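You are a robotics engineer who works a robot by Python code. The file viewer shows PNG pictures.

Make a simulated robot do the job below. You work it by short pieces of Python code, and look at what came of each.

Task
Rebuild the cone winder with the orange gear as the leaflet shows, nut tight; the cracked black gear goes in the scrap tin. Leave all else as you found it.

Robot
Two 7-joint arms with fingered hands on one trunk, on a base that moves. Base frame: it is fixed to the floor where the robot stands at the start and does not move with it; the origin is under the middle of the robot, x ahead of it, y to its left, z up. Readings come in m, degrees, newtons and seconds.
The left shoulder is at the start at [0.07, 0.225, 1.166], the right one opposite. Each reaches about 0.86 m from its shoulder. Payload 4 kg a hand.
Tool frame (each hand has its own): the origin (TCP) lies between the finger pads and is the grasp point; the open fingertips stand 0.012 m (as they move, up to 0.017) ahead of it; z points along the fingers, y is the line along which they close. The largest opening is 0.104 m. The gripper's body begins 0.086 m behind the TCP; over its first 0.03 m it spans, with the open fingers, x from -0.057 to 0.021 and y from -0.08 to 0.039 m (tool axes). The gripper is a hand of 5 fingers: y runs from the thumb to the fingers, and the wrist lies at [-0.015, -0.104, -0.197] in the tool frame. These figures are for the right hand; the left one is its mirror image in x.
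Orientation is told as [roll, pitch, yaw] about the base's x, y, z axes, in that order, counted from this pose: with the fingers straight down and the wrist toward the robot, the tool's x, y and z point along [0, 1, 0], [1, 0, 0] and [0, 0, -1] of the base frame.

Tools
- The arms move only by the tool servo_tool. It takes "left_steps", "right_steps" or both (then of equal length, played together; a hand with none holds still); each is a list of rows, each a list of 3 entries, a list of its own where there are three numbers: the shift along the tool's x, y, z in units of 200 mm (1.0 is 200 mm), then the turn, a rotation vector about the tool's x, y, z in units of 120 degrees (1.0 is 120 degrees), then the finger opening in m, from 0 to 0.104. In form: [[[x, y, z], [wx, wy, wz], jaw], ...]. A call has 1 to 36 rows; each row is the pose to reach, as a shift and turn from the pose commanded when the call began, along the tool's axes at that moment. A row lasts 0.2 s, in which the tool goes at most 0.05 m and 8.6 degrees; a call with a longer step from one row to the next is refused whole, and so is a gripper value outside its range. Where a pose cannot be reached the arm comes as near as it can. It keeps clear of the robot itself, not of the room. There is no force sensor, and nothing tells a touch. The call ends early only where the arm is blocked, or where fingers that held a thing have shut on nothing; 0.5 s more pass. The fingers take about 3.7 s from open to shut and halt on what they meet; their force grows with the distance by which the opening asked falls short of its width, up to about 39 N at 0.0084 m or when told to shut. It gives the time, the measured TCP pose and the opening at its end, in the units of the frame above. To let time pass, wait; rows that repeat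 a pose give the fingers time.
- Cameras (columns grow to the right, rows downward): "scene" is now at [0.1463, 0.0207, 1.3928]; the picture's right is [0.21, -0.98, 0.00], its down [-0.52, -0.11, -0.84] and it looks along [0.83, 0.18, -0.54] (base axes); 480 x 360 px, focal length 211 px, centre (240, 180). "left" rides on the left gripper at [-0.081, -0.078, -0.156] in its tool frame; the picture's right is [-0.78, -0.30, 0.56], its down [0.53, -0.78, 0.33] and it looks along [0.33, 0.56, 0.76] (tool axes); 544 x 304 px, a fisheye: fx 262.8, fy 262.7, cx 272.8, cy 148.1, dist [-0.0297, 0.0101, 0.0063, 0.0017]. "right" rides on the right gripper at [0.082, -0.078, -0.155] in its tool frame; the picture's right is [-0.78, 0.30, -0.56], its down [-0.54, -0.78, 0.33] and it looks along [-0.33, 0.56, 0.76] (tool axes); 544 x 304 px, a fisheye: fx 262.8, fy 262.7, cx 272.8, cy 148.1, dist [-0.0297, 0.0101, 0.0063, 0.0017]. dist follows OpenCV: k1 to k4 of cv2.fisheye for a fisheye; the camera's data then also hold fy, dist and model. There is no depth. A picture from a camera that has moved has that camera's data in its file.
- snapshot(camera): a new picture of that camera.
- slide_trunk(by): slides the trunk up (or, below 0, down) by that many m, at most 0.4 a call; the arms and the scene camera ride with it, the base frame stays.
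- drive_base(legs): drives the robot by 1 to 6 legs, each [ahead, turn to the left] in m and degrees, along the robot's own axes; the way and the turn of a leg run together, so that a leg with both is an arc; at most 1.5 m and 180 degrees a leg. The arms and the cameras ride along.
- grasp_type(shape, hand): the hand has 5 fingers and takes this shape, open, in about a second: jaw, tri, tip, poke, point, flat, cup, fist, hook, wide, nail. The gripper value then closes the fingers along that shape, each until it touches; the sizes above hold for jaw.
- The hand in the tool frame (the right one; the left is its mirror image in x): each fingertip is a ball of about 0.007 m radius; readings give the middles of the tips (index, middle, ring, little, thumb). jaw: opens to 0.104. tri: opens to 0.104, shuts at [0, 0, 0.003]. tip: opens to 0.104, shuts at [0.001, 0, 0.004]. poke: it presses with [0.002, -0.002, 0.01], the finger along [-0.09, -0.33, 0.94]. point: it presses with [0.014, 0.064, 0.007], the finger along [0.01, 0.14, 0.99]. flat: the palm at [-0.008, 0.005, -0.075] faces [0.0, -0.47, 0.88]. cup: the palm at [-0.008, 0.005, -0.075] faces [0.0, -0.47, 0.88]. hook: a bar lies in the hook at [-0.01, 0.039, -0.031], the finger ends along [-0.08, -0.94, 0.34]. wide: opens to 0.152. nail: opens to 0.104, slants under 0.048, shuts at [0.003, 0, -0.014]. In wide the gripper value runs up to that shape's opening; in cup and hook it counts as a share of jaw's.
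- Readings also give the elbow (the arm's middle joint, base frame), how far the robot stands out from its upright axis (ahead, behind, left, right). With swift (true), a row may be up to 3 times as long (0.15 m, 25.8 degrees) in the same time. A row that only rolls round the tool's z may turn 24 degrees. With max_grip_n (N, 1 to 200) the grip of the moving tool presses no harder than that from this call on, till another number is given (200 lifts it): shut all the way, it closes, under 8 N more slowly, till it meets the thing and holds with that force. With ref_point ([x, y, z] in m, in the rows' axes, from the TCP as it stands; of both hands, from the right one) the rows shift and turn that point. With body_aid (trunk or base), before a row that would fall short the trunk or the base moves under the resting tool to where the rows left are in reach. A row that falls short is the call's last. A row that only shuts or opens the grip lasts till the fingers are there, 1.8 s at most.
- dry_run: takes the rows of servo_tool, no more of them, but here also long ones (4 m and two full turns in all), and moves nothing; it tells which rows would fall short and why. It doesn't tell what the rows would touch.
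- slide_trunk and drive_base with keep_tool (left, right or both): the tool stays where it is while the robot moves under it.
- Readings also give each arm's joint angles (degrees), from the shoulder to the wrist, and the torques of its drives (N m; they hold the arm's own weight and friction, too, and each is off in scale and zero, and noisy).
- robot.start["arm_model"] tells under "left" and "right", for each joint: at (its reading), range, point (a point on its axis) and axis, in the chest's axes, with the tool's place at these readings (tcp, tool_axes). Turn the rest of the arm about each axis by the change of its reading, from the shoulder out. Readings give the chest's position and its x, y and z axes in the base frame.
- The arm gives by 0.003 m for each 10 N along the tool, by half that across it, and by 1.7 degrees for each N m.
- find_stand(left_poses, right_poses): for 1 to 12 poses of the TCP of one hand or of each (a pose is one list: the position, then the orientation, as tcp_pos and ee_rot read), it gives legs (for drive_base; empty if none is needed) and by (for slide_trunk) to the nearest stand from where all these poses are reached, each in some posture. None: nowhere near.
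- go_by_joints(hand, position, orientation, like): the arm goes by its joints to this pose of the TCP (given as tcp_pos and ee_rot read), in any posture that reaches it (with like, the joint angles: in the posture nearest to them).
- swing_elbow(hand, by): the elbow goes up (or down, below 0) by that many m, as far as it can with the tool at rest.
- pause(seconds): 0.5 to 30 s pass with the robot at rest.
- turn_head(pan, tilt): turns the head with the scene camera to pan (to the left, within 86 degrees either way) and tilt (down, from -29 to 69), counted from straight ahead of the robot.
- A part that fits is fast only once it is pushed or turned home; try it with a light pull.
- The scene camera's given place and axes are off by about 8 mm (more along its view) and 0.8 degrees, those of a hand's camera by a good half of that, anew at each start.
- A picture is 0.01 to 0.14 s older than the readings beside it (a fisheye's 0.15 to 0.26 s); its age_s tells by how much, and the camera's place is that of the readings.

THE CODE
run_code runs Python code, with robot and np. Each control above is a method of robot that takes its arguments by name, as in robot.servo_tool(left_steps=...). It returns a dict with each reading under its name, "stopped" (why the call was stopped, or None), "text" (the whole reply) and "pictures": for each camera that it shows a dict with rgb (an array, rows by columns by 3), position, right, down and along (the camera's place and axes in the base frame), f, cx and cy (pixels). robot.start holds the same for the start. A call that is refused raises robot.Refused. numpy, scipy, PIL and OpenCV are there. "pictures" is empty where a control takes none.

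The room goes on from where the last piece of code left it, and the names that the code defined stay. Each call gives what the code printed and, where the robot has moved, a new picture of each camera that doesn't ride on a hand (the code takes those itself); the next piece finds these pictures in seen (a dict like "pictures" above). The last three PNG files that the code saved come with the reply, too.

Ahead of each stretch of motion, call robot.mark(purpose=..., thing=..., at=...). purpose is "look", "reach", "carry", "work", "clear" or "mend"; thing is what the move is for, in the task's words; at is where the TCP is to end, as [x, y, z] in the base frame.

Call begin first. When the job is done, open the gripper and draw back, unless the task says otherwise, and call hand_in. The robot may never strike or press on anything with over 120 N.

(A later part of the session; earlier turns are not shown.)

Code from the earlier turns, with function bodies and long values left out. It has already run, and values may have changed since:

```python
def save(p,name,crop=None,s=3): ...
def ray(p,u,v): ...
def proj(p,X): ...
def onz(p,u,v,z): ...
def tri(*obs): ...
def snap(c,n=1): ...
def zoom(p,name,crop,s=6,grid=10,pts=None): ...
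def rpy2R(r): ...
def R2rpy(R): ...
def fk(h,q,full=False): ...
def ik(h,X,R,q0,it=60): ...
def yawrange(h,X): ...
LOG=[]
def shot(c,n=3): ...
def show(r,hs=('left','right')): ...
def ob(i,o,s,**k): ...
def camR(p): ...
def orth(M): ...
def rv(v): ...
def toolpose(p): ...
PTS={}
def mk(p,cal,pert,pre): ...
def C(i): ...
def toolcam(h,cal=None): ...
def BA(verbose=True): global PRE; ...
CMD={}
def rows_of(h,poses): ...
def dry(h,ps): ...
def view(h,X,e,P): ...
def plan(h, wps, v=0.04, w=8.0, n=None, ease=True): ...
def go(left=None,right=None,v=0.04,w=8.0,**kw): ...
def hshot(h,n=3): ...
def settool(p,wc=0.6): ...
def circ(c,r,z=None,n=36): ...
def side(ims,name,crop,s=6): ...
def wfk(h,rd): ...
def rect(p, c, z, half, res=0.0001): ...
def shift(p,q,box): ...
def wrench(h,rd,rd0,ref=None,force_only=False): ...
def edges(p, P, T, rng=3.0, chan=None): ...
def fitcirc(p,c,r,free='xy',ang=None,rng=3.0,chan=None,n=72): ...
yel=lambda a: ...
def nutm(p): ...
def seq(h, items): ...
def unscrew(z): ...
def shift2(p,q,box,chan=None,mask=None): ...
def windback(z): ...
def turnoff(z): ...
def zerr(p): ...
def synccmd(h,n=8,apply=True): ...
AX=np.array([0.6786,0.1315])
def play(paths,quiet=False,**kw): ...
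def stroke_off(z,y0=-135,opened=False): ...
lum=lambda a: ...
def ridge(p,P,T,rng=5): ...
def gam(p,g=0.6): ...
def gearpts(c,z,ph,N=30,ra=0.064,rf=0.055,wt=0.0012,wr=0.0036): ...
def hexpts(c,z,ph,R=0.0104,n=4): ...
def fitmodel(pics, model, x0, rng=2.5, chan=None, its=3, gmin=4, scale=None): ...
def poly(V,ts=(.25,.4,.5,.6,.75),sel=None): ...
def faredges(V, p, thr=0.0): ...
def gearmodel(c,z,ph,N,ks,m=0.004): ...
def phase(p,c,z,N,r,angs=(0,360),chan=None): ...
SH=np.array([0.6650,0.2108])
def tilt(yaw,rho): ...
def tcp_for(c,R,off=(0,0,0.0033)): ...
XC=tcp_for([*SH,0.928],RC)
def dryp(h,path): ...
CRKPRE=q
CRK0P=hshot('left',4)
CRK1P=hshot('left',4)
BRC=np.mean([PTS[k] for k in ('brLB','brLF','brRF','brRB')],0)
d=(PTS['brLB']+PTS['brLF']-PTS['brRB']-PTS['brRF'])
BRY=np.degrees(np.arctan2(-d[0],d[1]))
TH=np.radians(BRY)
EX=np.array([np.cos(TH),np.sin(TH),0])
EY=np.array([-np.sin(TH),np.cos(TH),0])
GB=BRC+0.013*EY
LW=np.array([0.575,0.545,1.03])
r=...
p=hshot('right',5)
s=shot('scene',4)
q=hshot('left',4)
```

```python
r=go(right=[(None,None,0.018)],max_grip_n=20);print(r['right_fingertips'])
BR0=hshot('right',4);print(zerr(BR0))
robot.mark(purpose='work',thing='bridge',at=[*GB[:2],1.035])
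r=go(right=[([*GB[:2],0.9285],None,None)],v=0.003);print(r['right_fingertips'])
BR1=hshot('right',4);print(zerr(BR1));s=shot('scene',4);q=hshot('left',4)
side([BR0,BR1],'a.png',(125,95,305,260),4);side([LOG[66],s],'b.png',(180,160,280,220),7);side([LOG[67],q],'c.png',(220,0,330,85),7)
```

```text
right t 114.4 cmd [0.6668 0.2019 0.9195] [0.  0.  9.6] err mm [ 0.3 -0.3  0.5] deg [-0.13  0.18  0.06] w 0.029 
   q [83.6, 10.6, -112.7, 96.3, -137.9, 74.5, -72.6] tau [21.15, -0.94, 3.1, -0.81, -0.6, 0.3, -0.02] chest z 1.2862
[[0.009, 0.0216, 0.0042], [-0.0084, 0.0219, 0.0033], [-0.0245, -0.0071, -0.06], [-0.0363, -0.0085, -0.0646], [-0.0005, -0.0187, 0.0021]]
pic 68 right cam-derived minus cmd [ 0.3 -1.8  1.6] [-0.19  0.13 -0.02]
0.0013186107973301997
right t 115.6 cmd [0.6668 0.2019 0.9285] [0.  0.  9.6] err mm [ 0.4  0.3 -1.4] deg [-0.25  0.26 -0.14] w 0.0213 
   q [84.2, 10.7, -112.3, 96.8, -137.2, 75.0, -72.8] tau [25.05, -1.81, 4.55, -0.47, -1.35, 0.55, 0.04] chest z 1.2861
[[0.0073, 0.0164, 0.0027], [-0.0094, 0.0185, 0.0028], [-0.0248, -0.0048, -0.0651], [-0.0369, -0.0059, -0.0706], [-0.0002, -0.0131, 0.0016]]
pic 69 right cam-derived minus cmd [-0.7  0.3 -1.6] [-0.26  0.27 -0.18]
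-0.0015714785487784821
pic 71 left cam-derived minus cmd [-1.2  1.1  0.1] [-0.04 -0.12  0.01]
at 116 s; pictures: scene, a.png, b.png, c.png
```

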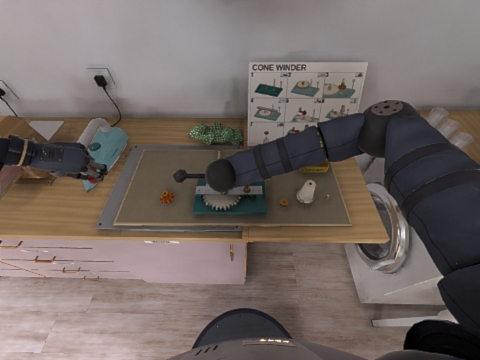

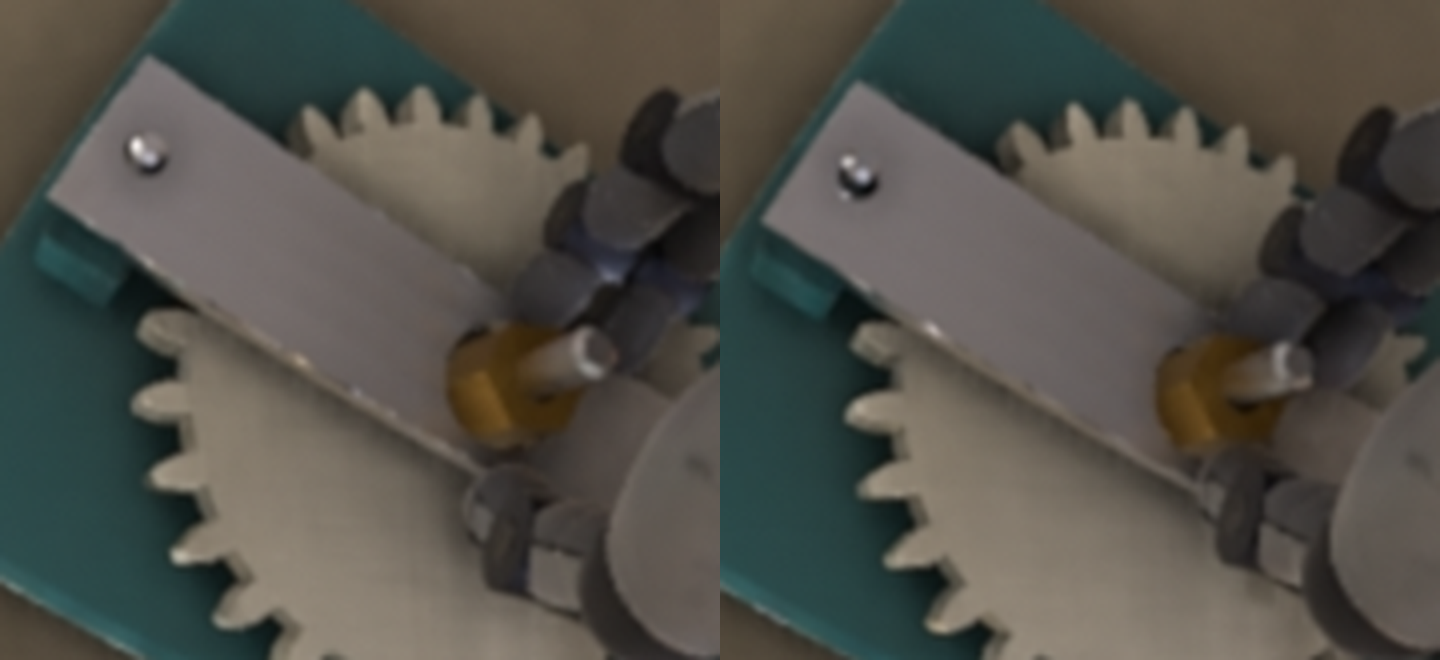

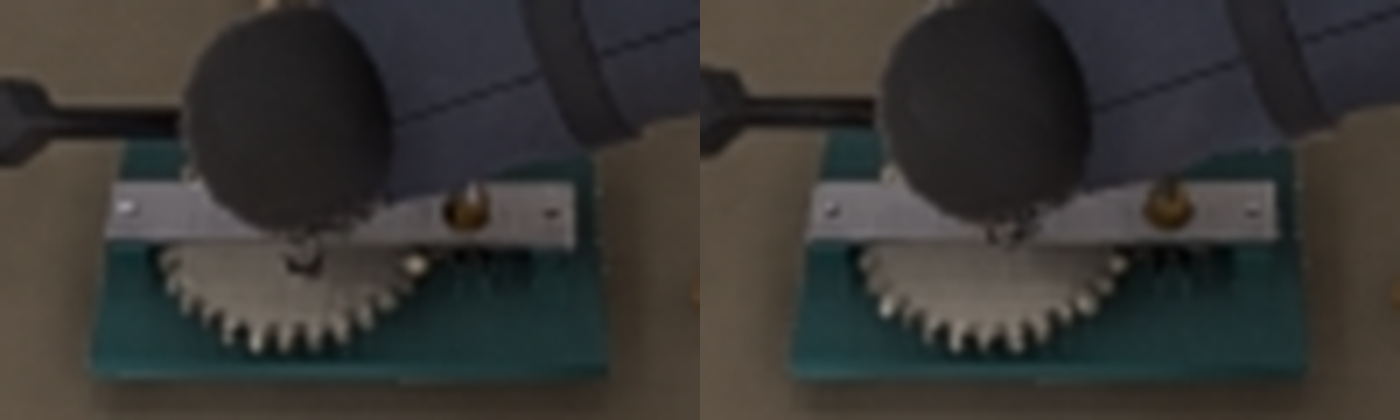

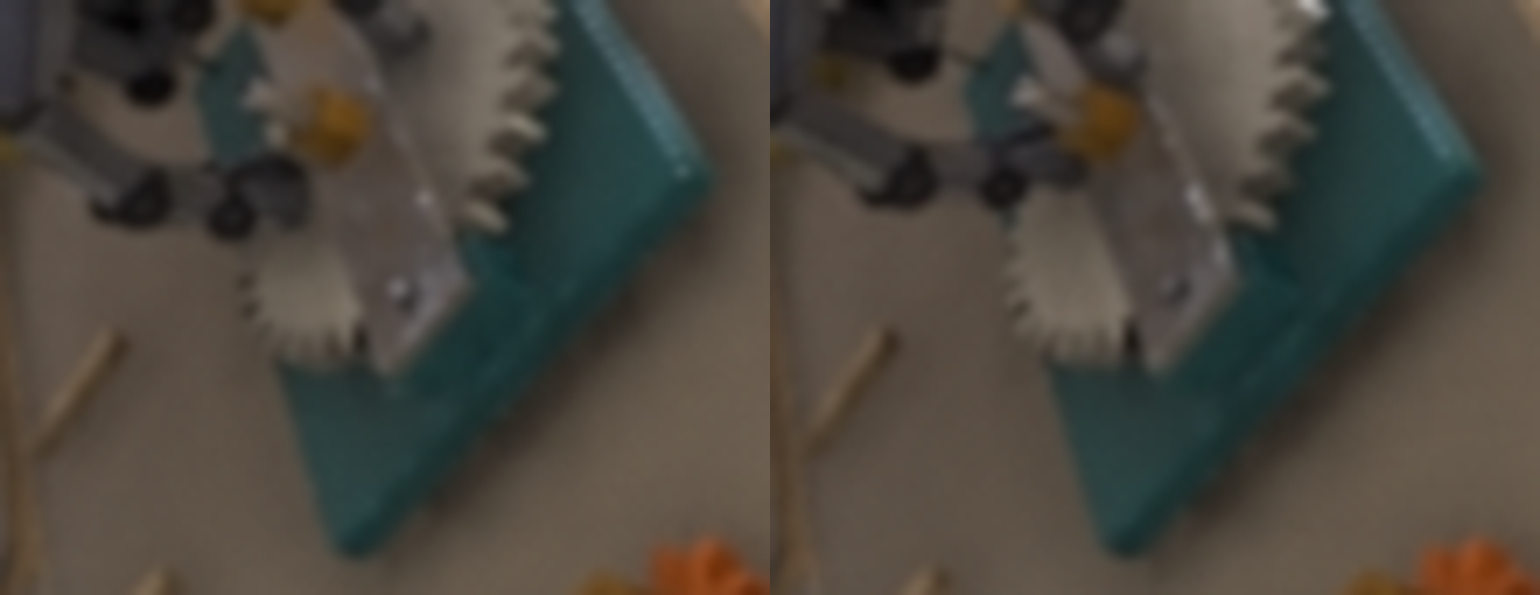

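```python
robot.mark(purpose='mend',thing='bridge',at=[*BRC[:2],0.955])
RN=tilt(BRY,-6)
r=go(right=[(None,None,0.034)],quiet=True)
r=go(right=[([*(BRC+0.002*EY)[:2],0.958],RN,0.05)],v=0.015)
r=robot.grasp_type(shape='nail',hand='right');LAST=r;CMD['right'][2]=0.104;print(r['right_fingertips'],r['right_width'])
r=go(right=[(None,None,0.044)])
print(r['right_fingertips'])
p=hshot('right',4);q=hshot('left',5);s=shot('scene',3)
save(p,'a.png',None,2);side([q],'b.png',(170,0,300,70),9)
```

```text
right t 118.1 cmd [0.6687 0.191  0.958 ] [-6.   0.   9.6] err mm [ 0.1 -0.6  0.6] deg [ 0.    0.   -0.04] w 0.0476 
   q [88.5, 9.8, -111.5, 98.1, -131.6, 80.6, -76.9] tau [23.86, -1.21, 3.72, -1.37, -1.13, 0.63, 0.02] chest z 1.2862
[[0.0005, 0.0558, 0.0024], [-0.0094, -0.004, -0.0451], [-0.0252, -0.0065, -0.0552], [-0.0364, -0.0083, -0.0621], [-0.0005, -0.059, 0.0021]] 0.0986
right t 120.5 cmd [0.6687 0.191  0.958 ] [-6.   0.   9.6] err mm [ 0.3 -0.7  0.4] deg [-0.02  0.1  -0.14] w 0.0424 
   q [88.5, 9.8, -111.5, 98.1, -131.6, 80.6, -76.9] tau [23.32, -0.93, 3.93, -1.18, -1.23, 0.5, 0.05] chest z 1.2862
[[0.0008, 0.0272, -0.0143], [-0.0093, -0.004, -0.0476], [-0.0252, -0.0065, -0.0552], [-0.0371, -0.0082, -0.062], [0.0015, -0.0292, -0.014]]
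pic 72 right cam-derived minus cmd [ 0.3 -1.4 -1. ] [-0.13  0.15 -0.11]
pic 73 left cam-derived minus cmd [-1.5  0.9  0.2] [-0.03 -0.13  0.01]
at 120 s; pictures: scene, a.png, b.png
```

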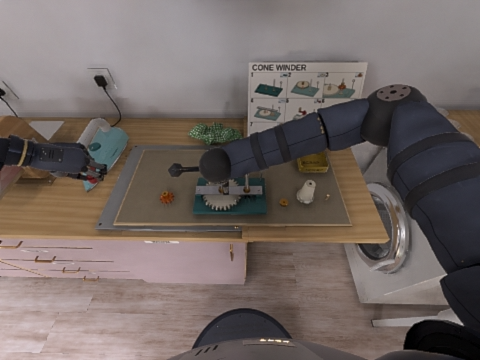

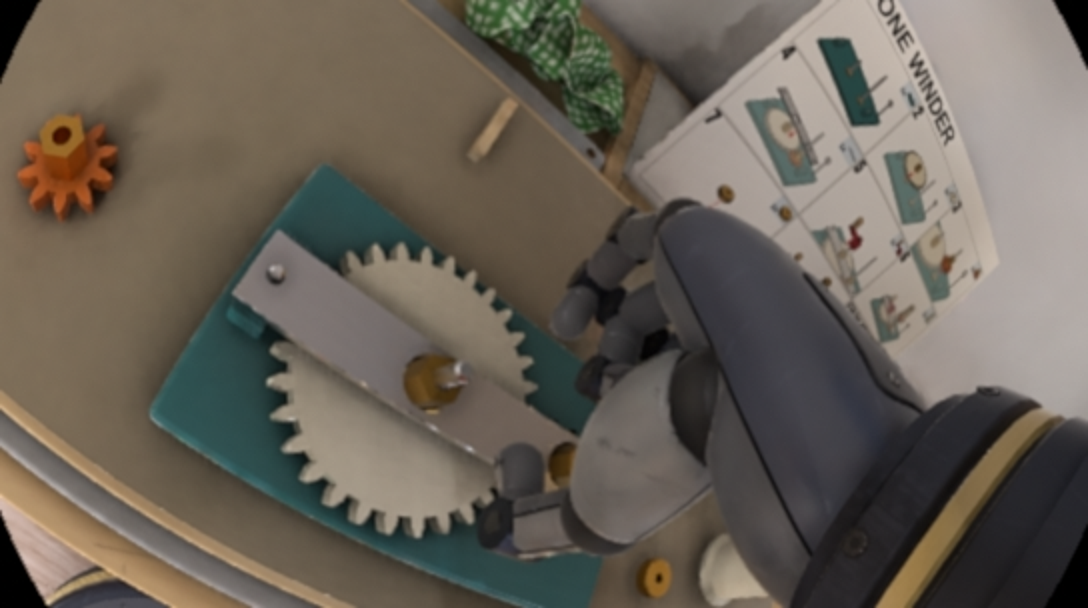

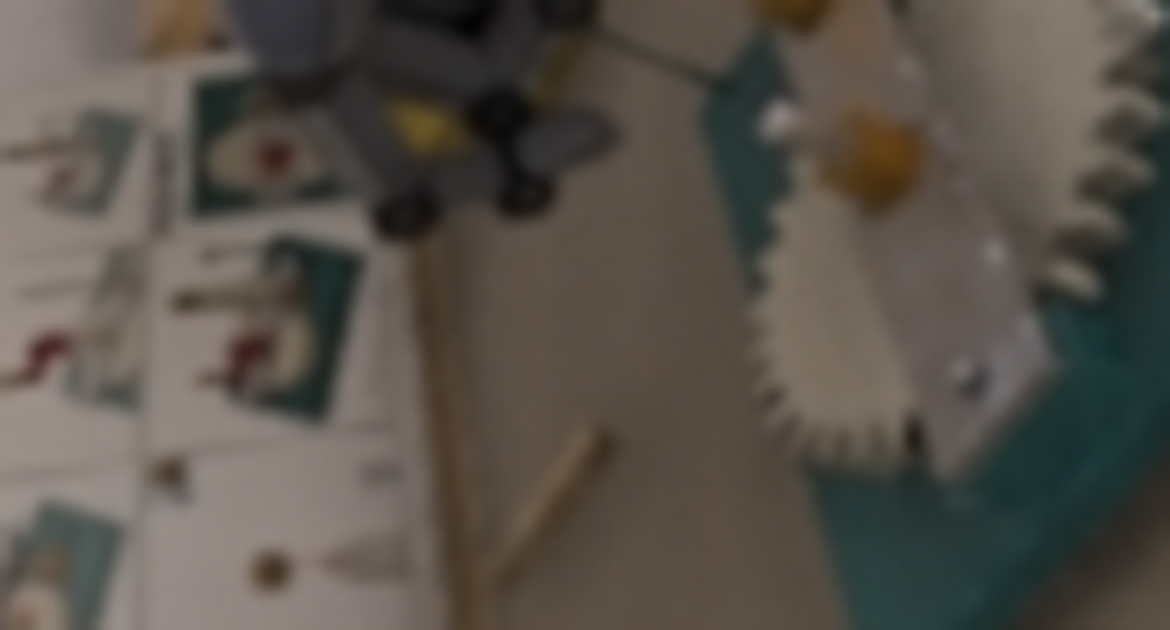

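```python
tc=toolcam('right')
def onx(p,u,v,x):
    o,d=ray(p,u,v);return o+d*(x-o[0])/d[0]
print('mid DIP',onx(tc,300,192,-0.009),'index',onx(tc,284,161,0.001),'thumb',onx(tc,259.5,233.5,0.001))
zoom(p,'c.png',(220,90,360,290),6)
PN=BRC+0.0025*EY
def nailpose(c,z): return tcp_for([c[0],c[1],z],RN,(0.0012,-0.0007,-0.0142))
robot.mark(purpose='mend',thing='bridge',at=nailpose(PN,0.916).tolist())
r=play({'right':seq('right',[([(nailpose(PN,0.928),None,None)],dict(v=0.016,ease=False)),([(nailpose(PN,0.9175),None,None)],dict(v=0.004))])});print(r['right_fingertips'])
p=hshot('right',4);print(zerr(p));q=hshot('left',5)
zoom(p,'a.png',(140,90,340,290),6);side([q],'b.png',(220,0,330,85),9)
```

```text
mid DIP [-0.009   0.0018 -0.0312] index [ 0.001   0.0265 -0.0149] thumb [ 0.001  -0.0308 -0.0166]
right t 122.2 cmd [0.6697 0.189  0.9035] [-6.   0.   9.6] err mm [-0.3  0.3  0.3] deg [-0.02  0.1  -0.04] w 0.0432 
   q [83.2, 8.1, -115.2, 93.4, -136.7, 76.9, -74.8] tau [22.96, -1.77, 3.64, -1.02, -1.3, 0.54, 0.09] chest z 1.2862
[[0.0012, 0.0293, -0.0144], [-0.0093, -0.004, -0.0476], [-0.0252, -0.0065, -0.0552], [-0.0364, -0.0075, -0.0615], [0.0004, -0.0299, -0.015]]
pic 75 right cam-derived minus cmd [-0.3  1.2 -0.2] [0.02 0.05 0.04]
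0.0004691019033379318
pic 76 left cam-derived minus cmd [-1.5  0.9  0.2] [-0.03 -0.13  0.01]
at 122 s; pictures: scene, c.png, a.png, b.png
```

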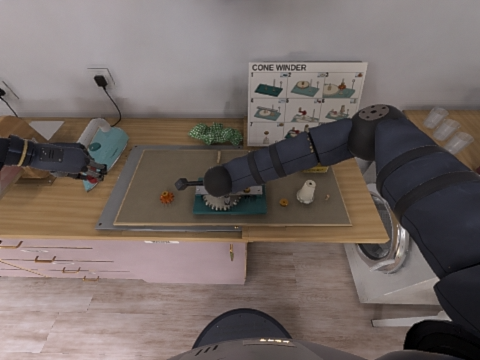

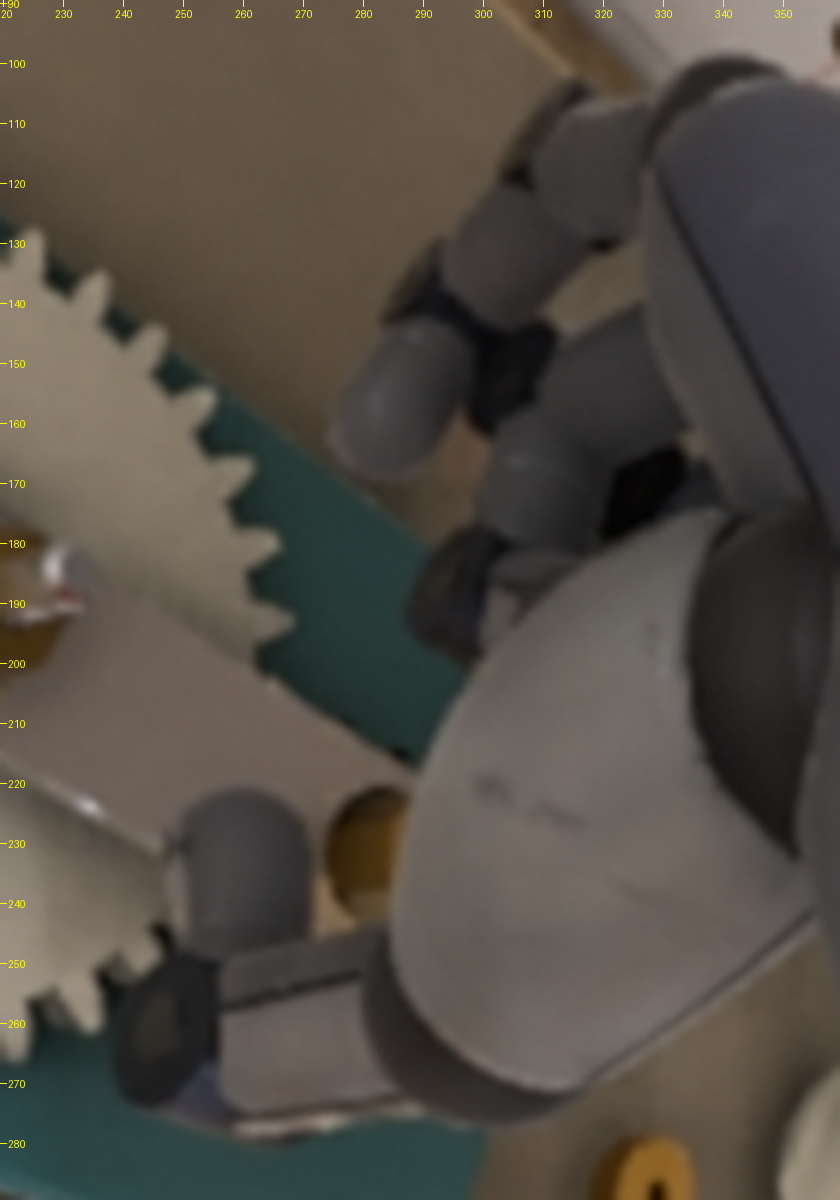

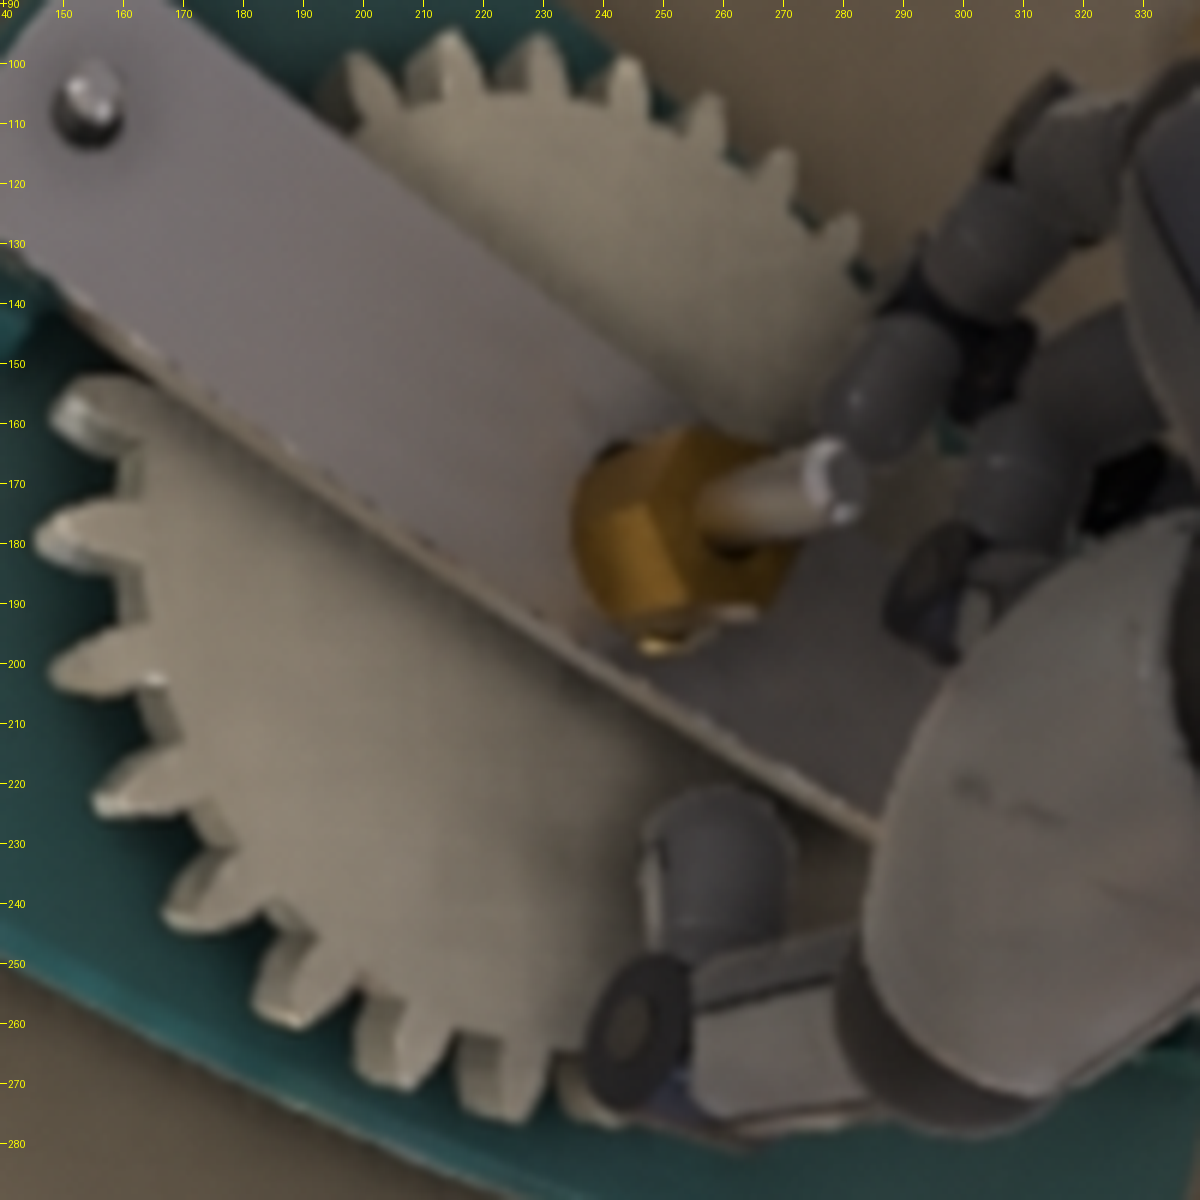

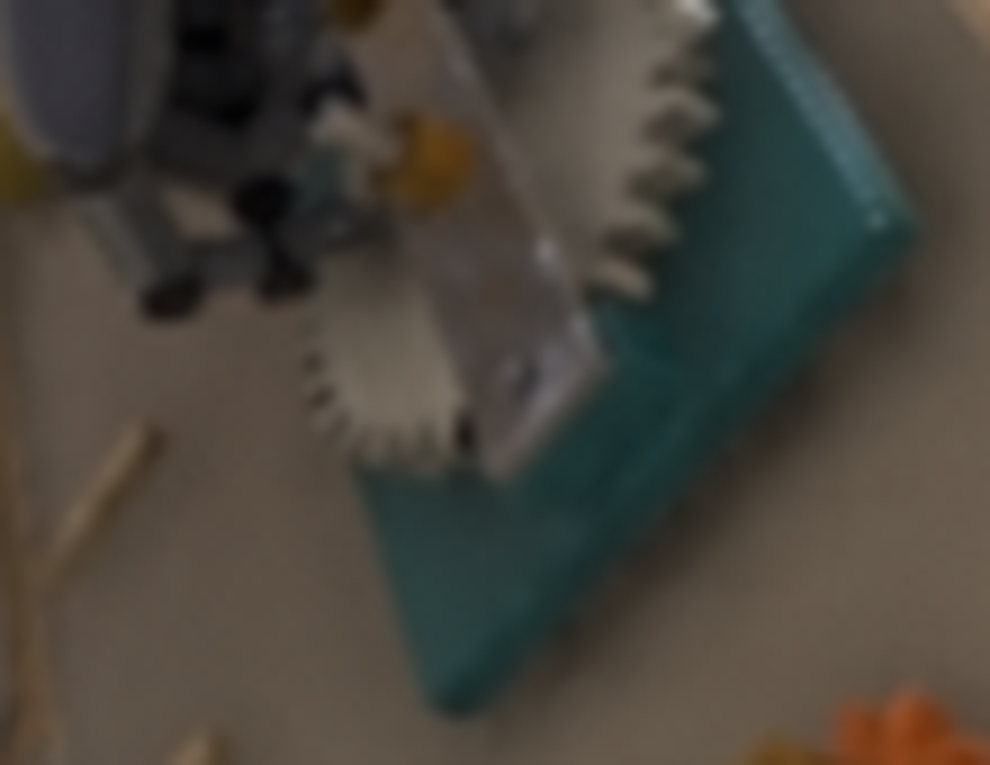

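```python
NPRE=p
r=go(right=[(nailpose(PN,0.9142),None,None)],v=0.002);print(r['right_fingertips'])
p=hshot('right',4);print(zerr(p),shift2(NPRE,p,(120,70,190,135)))
```

```text
right t 122.8 cmd [0.6697 0.189  0.9002] [-6.   0.   9.6] err mm [0.5 0.2 1.9] deg [ 0.    0.   -0.14] w 0.0432 
   q [83.0, 8.1, -115.3, 93.1, -136.9, 76.8, -74.8] tau [20.44, -1.95, 2.88, -1.16, -1.0, 0.12, 0.04] chest z 1.2863
[[0.0015, 0.0277, -0.0152], [-0.0093, -0.004, -0.0476], [-0.0252, -0.0065, -0.0552], [-0.0364, -0.0075, -0.0615], [0.0004, -0.0299, -0.015]]
pic 77 right cam-derived minus cmd [1.2 0.3 1.7] [-0.   -0.04 -0.1 ]
0.002240432973506845 [ 0.17 -1.68  0.99]
at 123 s; pictures: scene
```

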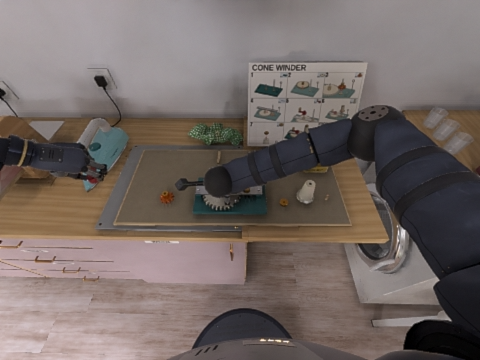

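```python
r=go(right=[(None,None,0.0)],max_grip_n=12);print(r['right_fingertips'])
BR0=hshot('right',4);print(zerr(BR0))
robot.mark(purpose='work',thing='bridge',at=nailpose(PN,1.03).tolist())
r=go(right=[(nailpose(PN,0.9215),None,None)],v=0.003);print(r['right_fingertips'])
BR1=hshot('right',4);print(zerr(BR1),shift2(BR0,BR1,(120,70,190,135)));s=shot('scene',4);q=hshot('left',4)
side([BR0,BR1],'a.png',(115,65,305,260),4);side([LOG[66],s],'b.png',(180,160,280,220),7);side([LOG[67],q],'c.png',(220,0,330,85),7)
```

```text
right t 124.4 cmd [0.6697 0.189  0.9002] [-6.   0.   9.6] err mm [0.5 0.9 1.7] deg [ 0.02 -0.1  -0.14] w 0.0272 
   q [82.9, 8.1, -115.4, 93.1, -137.0, 76.8, -74.7] tau [21.38, -1.71, 3.05, -0.26, -0.68, 0.3, 0.06] chest z 1.2862
[[0.0016, 0.0186, -0.0148], [-0.0094, -0.0038, -0.0517], [-0.0253, -0.0061, -0.0599], [-0.0354, -0.0075, -0.066], [0.0022, -0.0223, -0.0152]]
pic 78 right cam-derived minus cmd [1.3 0.2 1.4] [-0.03 -0.03 -0.03]
0.0016484437428467835
right t 125.7 cmd [0.6697 0.189  0.9075] [-6.   0.   9.6] err mm [ 0.8 -0.1 -0.3] deg [-0.12  0.08 -0.04] w 0.0255 
   q [83.6, 8.4, -115.1, 93.9, -136.3, 77.1, -75.0] tau [24.93, -0.9, 4.29, -0.76, -1.33, 0.73, 0.05] chest z 1.2862
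[[0.0014, 0.0189, -0.0136], [-0.0089, -0.0027, -0.0594], [-0.0245, -0.0053, -0.0659], [-0.0371, -0.0054, -0.0712], [0.0017, -0.0225, -0.0143]]
pic 79 right cam-derived minus cmd [ 0.5 -0.3 -0.4] [ 0.    0.15 -0.  ]
-0.00023826379328095726 [-0.68  1.14  0.97]
pic 81 left cam-derived minus cmd [-1.1  1.   0.2] [-0.03 -0.12  0.01]
at 126 s; pictures: scene, a.png, b.png, c.png
```

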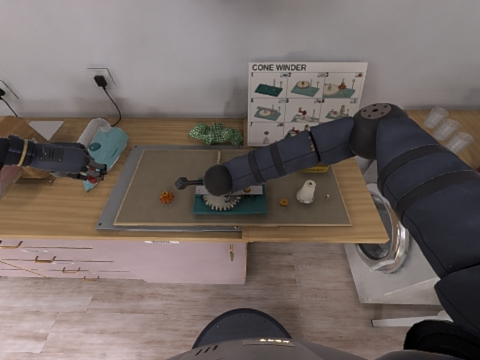

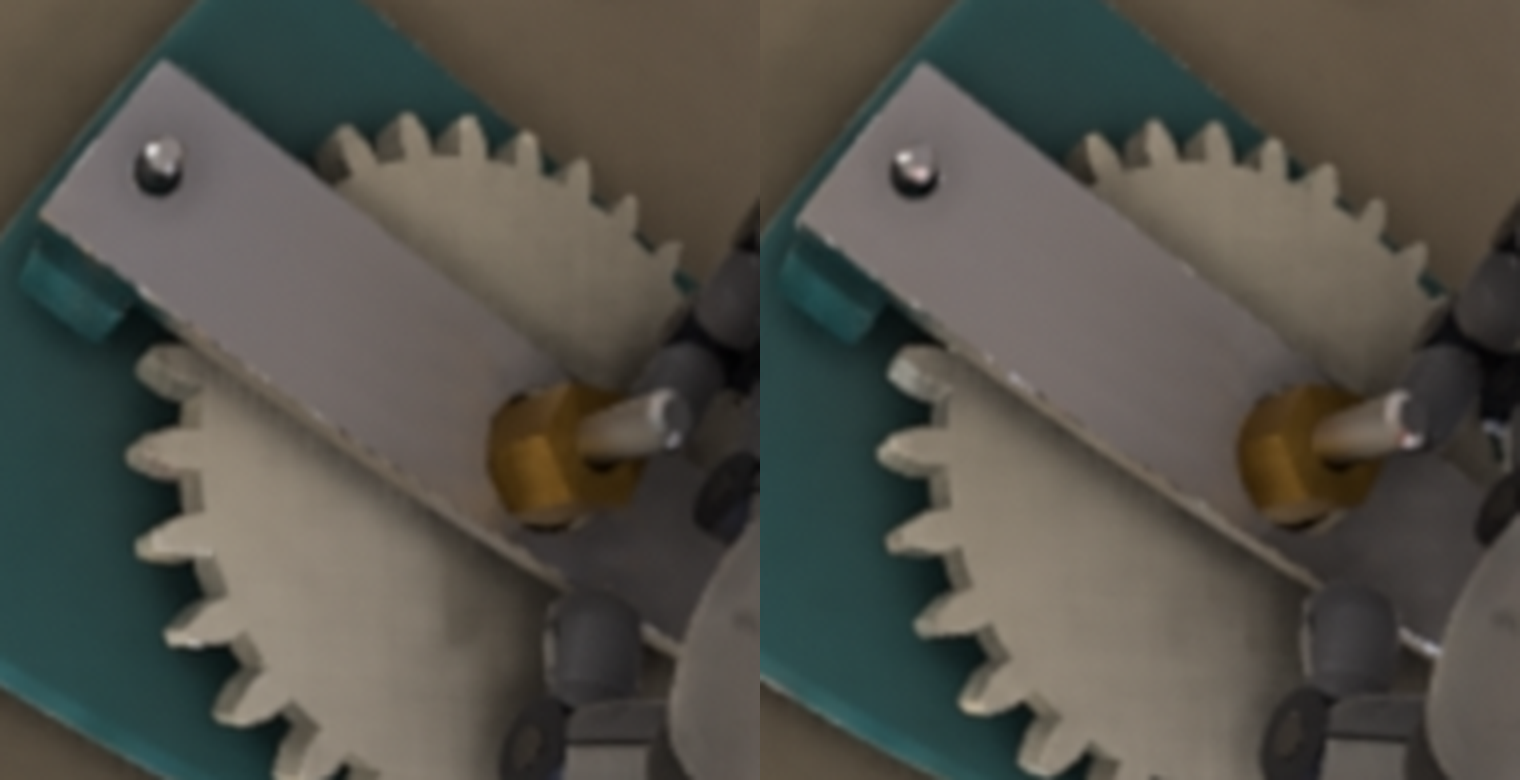

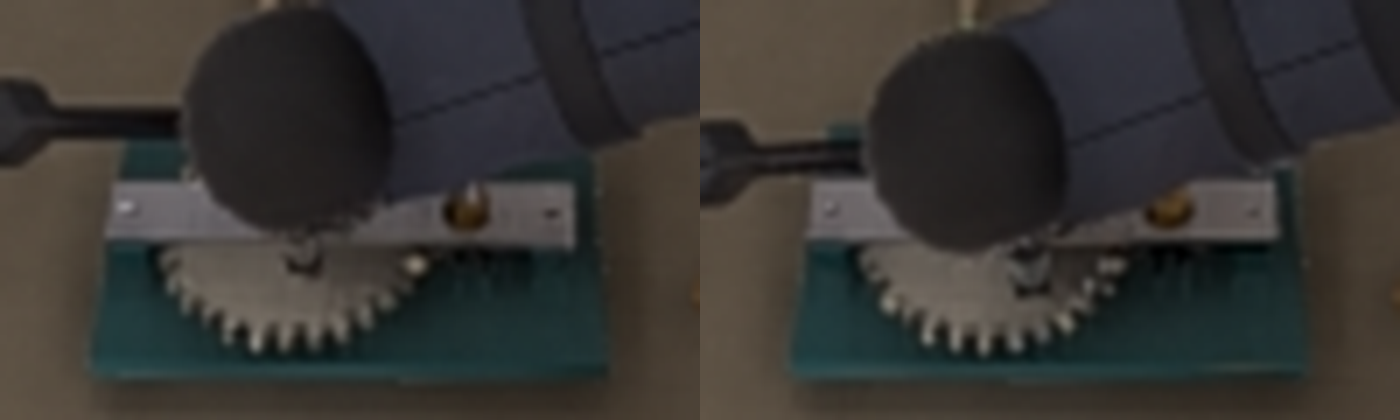

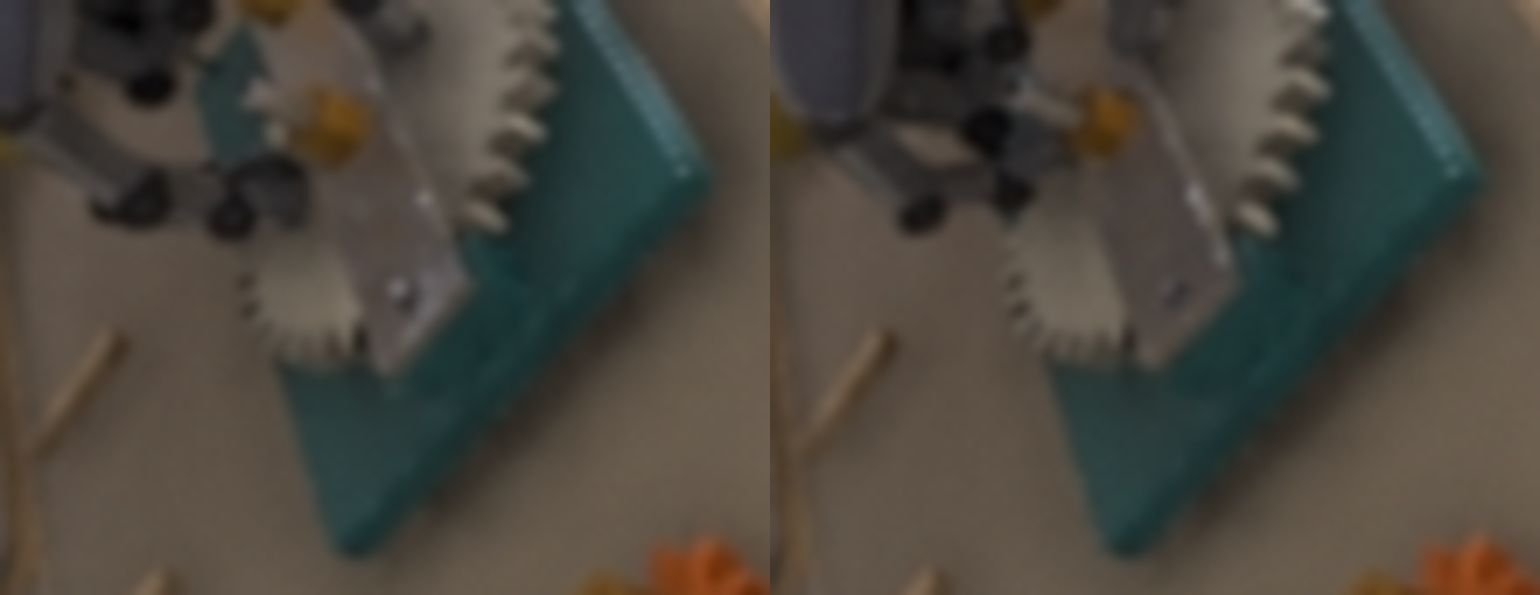

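```python
def brmodel(x,p=None):
    # bridge pose in the tool frame: shift of its top's middle, small turn; near edge, far edge and left end
    R=rv(x[3:6])@BR_R0;c=BR_C0+x[:3];P=[];T=[]
    for s in np.arange(0.045,0.104,0.004): P.append([0.016,s,0]);T.append([0,1,0])
    for s in np.arange(0.020,0.104,0.004): P.append([-0.016,s,0]);T.append([0,1,0])
    for s in np.arange(-0.013,0.0135,0.002): P.append([s,0.1077,0]);T.append([1,0,0])
    return c+np.array(P)@R.T,np.array(T,float)@R.T
BR_R0=RN.T@np.stack([EX,EY,[0,0,1]],1);BR_C0=RN.T@(BRC-nailpose(PN,0.916))
def TC(p):
    q=dict(toolcam(p['cam']));q['rgb']=p['rgb'];q['id']=p['id'];return q
r=go(right=[(nailpose(PN,0.94),None,None)],v=0.005);print(r['right_fingertips'])
BR2=hshot('right',4);print(zerr(BR2),shift2(BR0,BR2,(120,70,190,135)));s=shot('scene',4);q=hshot('left',4)
side([BR0,BR2],'a.png',(115,65,305,260),4);side([LOG[66],s],'b.png',(180,160,280,220),7);side([LOG[67],q],'c.png',(220,0,330,85),7)
```

```text
right t 127.1 cmd [0.6697 0.189  0.926 ] [-6.   0.   9.6] err mm [ 0.1  0.  -0.4] deg [-0.02  0.1  -0.14] w 0.0252 
   q [85.5, 9.1, -113.9, 95.7, -134.6, 78.4, -75.6] tau [24.93, -0.89, 4.21, -0.91, -1.39, 0.59, 0.03] chest z 1.2862
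[[0.0014, 0.0189, -0.0136], [-0.0089, -0.0027, -0.0594], [-0.0245, -0.0053, -0.0659], [-0.0371, -0.0054, -0.0712], [0.0017, -0.0225, -0.0143]]
pic 82 right cam-derived minus cmd [ 0.7 -0.7  0. ] [-0.06  0.1  -0.01]
-3.755859870180345e-05 [-0.19  0.66  0.92]
pic 84 left cam-derived minus cmd [-1.3  1.1 -0. ] [-0.04 -0.12  0.01]
at 127 s; pictures: scene, a.png, b.png, c.png
```

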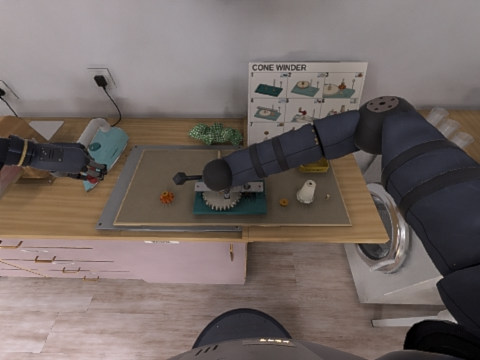

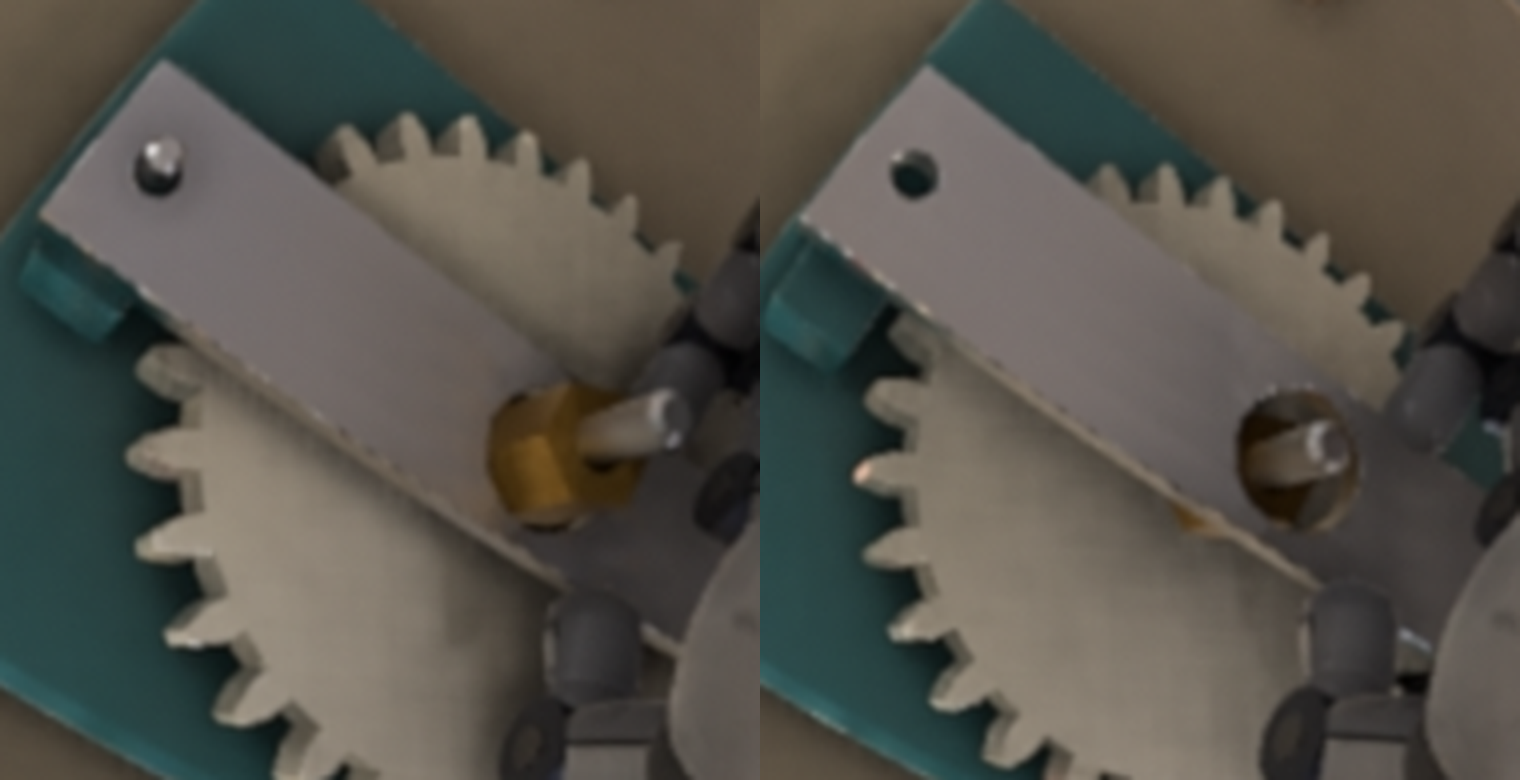

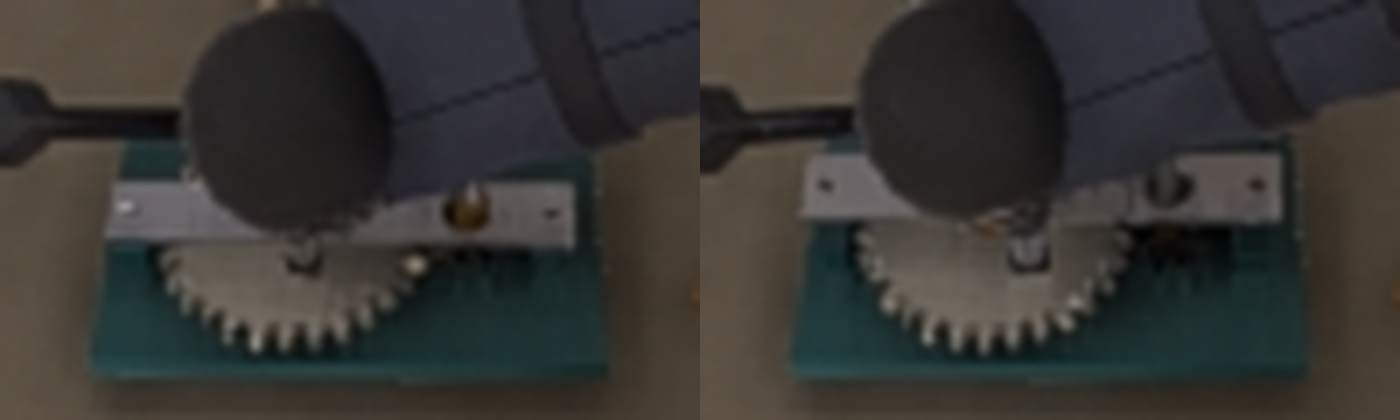

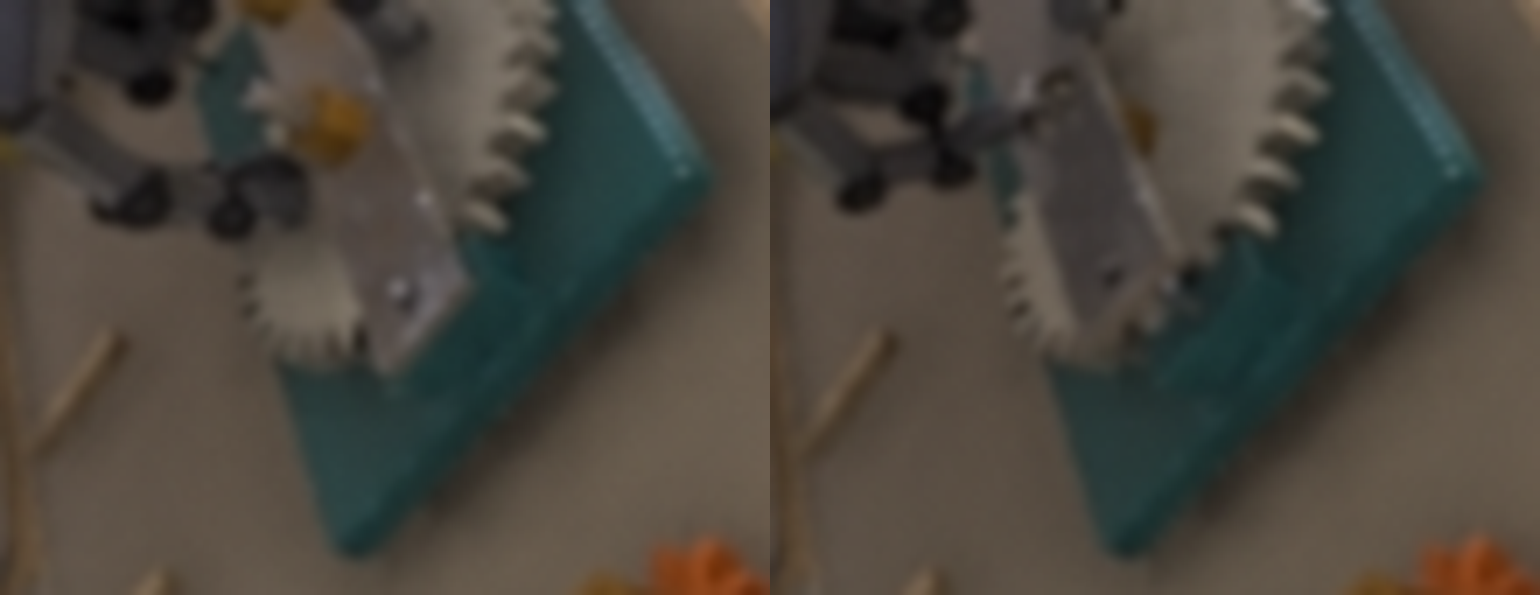

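```python
RESTC=np.mean([PTS[k] for k in ('r1a','r1b','r2a','r2b')],0)-0.006*EX;print(RESTC)
PR=RESTC+0.0025*EY
r=go(right=[(nailpose(PN,1.032),None,None)],v=0.014)
BR3=hshot('right',4);d=shift2(BR2,BR3,(120,70,190,135));print(d,r['right_fingertips'])
s=shot('scene',3)
assert np.hypot(*d[:2])<3
robot.mark(purpose='carry',thing='bridge',at=nailpose(PR,0.896).tolist())
path=seq('right',[([(nailpose(PN+0.03*EX,1.036),None,None),(nailpose(PN+0.11*EX,1.02),None,None),(nailpose(PR-0.012*EX,0.975),None,None),(nailpose(PR,0.94),None,None),(nailpose(PR,0.912),None,None)],dict(v=0.02))])
r=play({'right':path})
p=hshot('right',4);print(shift2(BR2,p,(120,70,190,135)));s2=shot('scene',3);settool(p,.4)
side([BR3,p],'a.png',(115,65,305,260),4);side([s,s2],'b.png',(170,120,290,220),6);zoom(C(p),'c.png',(100,40,400,280),4,20,np.array([PTS[k] for k in ('r1a','r1b','r2a','r2b')]))
```

```text
[0.8369 0.2052 0.8914]
right t 129.2 cmd [0.6697 0.189  1.018 ] [-6.   0.   9.6] err mm [ 1.2 -0.1 -0.5] deg [-0.12  0.08 -0.04] w 0.0244 
   q [94.7, 11.7, -107.5, 101.7, -125.3, 83.8, -79.8] tau [25.09, -0.07, 4.56, -1.51, -1.52, 0.6, 0.09] chest z 1.2862
pic 85 right cam-derived minus cmd [ 1.1 -1.4 -0.8] [-0.11  0.12  0.01]
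[-9.04 17.9   0.87] [[0.003, 0.0183, -0.0141], [-0.0089, -0.0027, -0.0594], [-0.0253, -0.0044, -0.066], [-0.0371, -0.0054, -0.0712], [-0.0007, -0.0228, -0.014]]
Traceback (most recent call last):
  File "code63", line 7, in <module>
    assert np.hypot(*d[:2])<3
           ^^^^^^^^^^^^^^^^^^
AssertionError
at 129 s; pictures: scene
```

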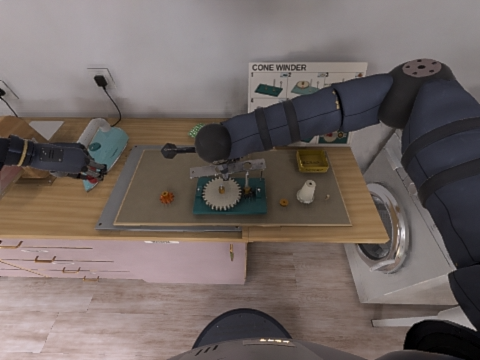

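```python
q=hshot('left',4)
side([BR2,BR3],'a.png',(105,65,305,260),4);side([s],'b.png',(170,130,290,220),10);save(q,'c.png',None,2)
```

```text
pic 87 left cam-derived minus cmd [-1.2  1.1 -0. ] [-0.04 -0.12  0.01]
at 129 s; pictures: a.png, b.png, c.png
```

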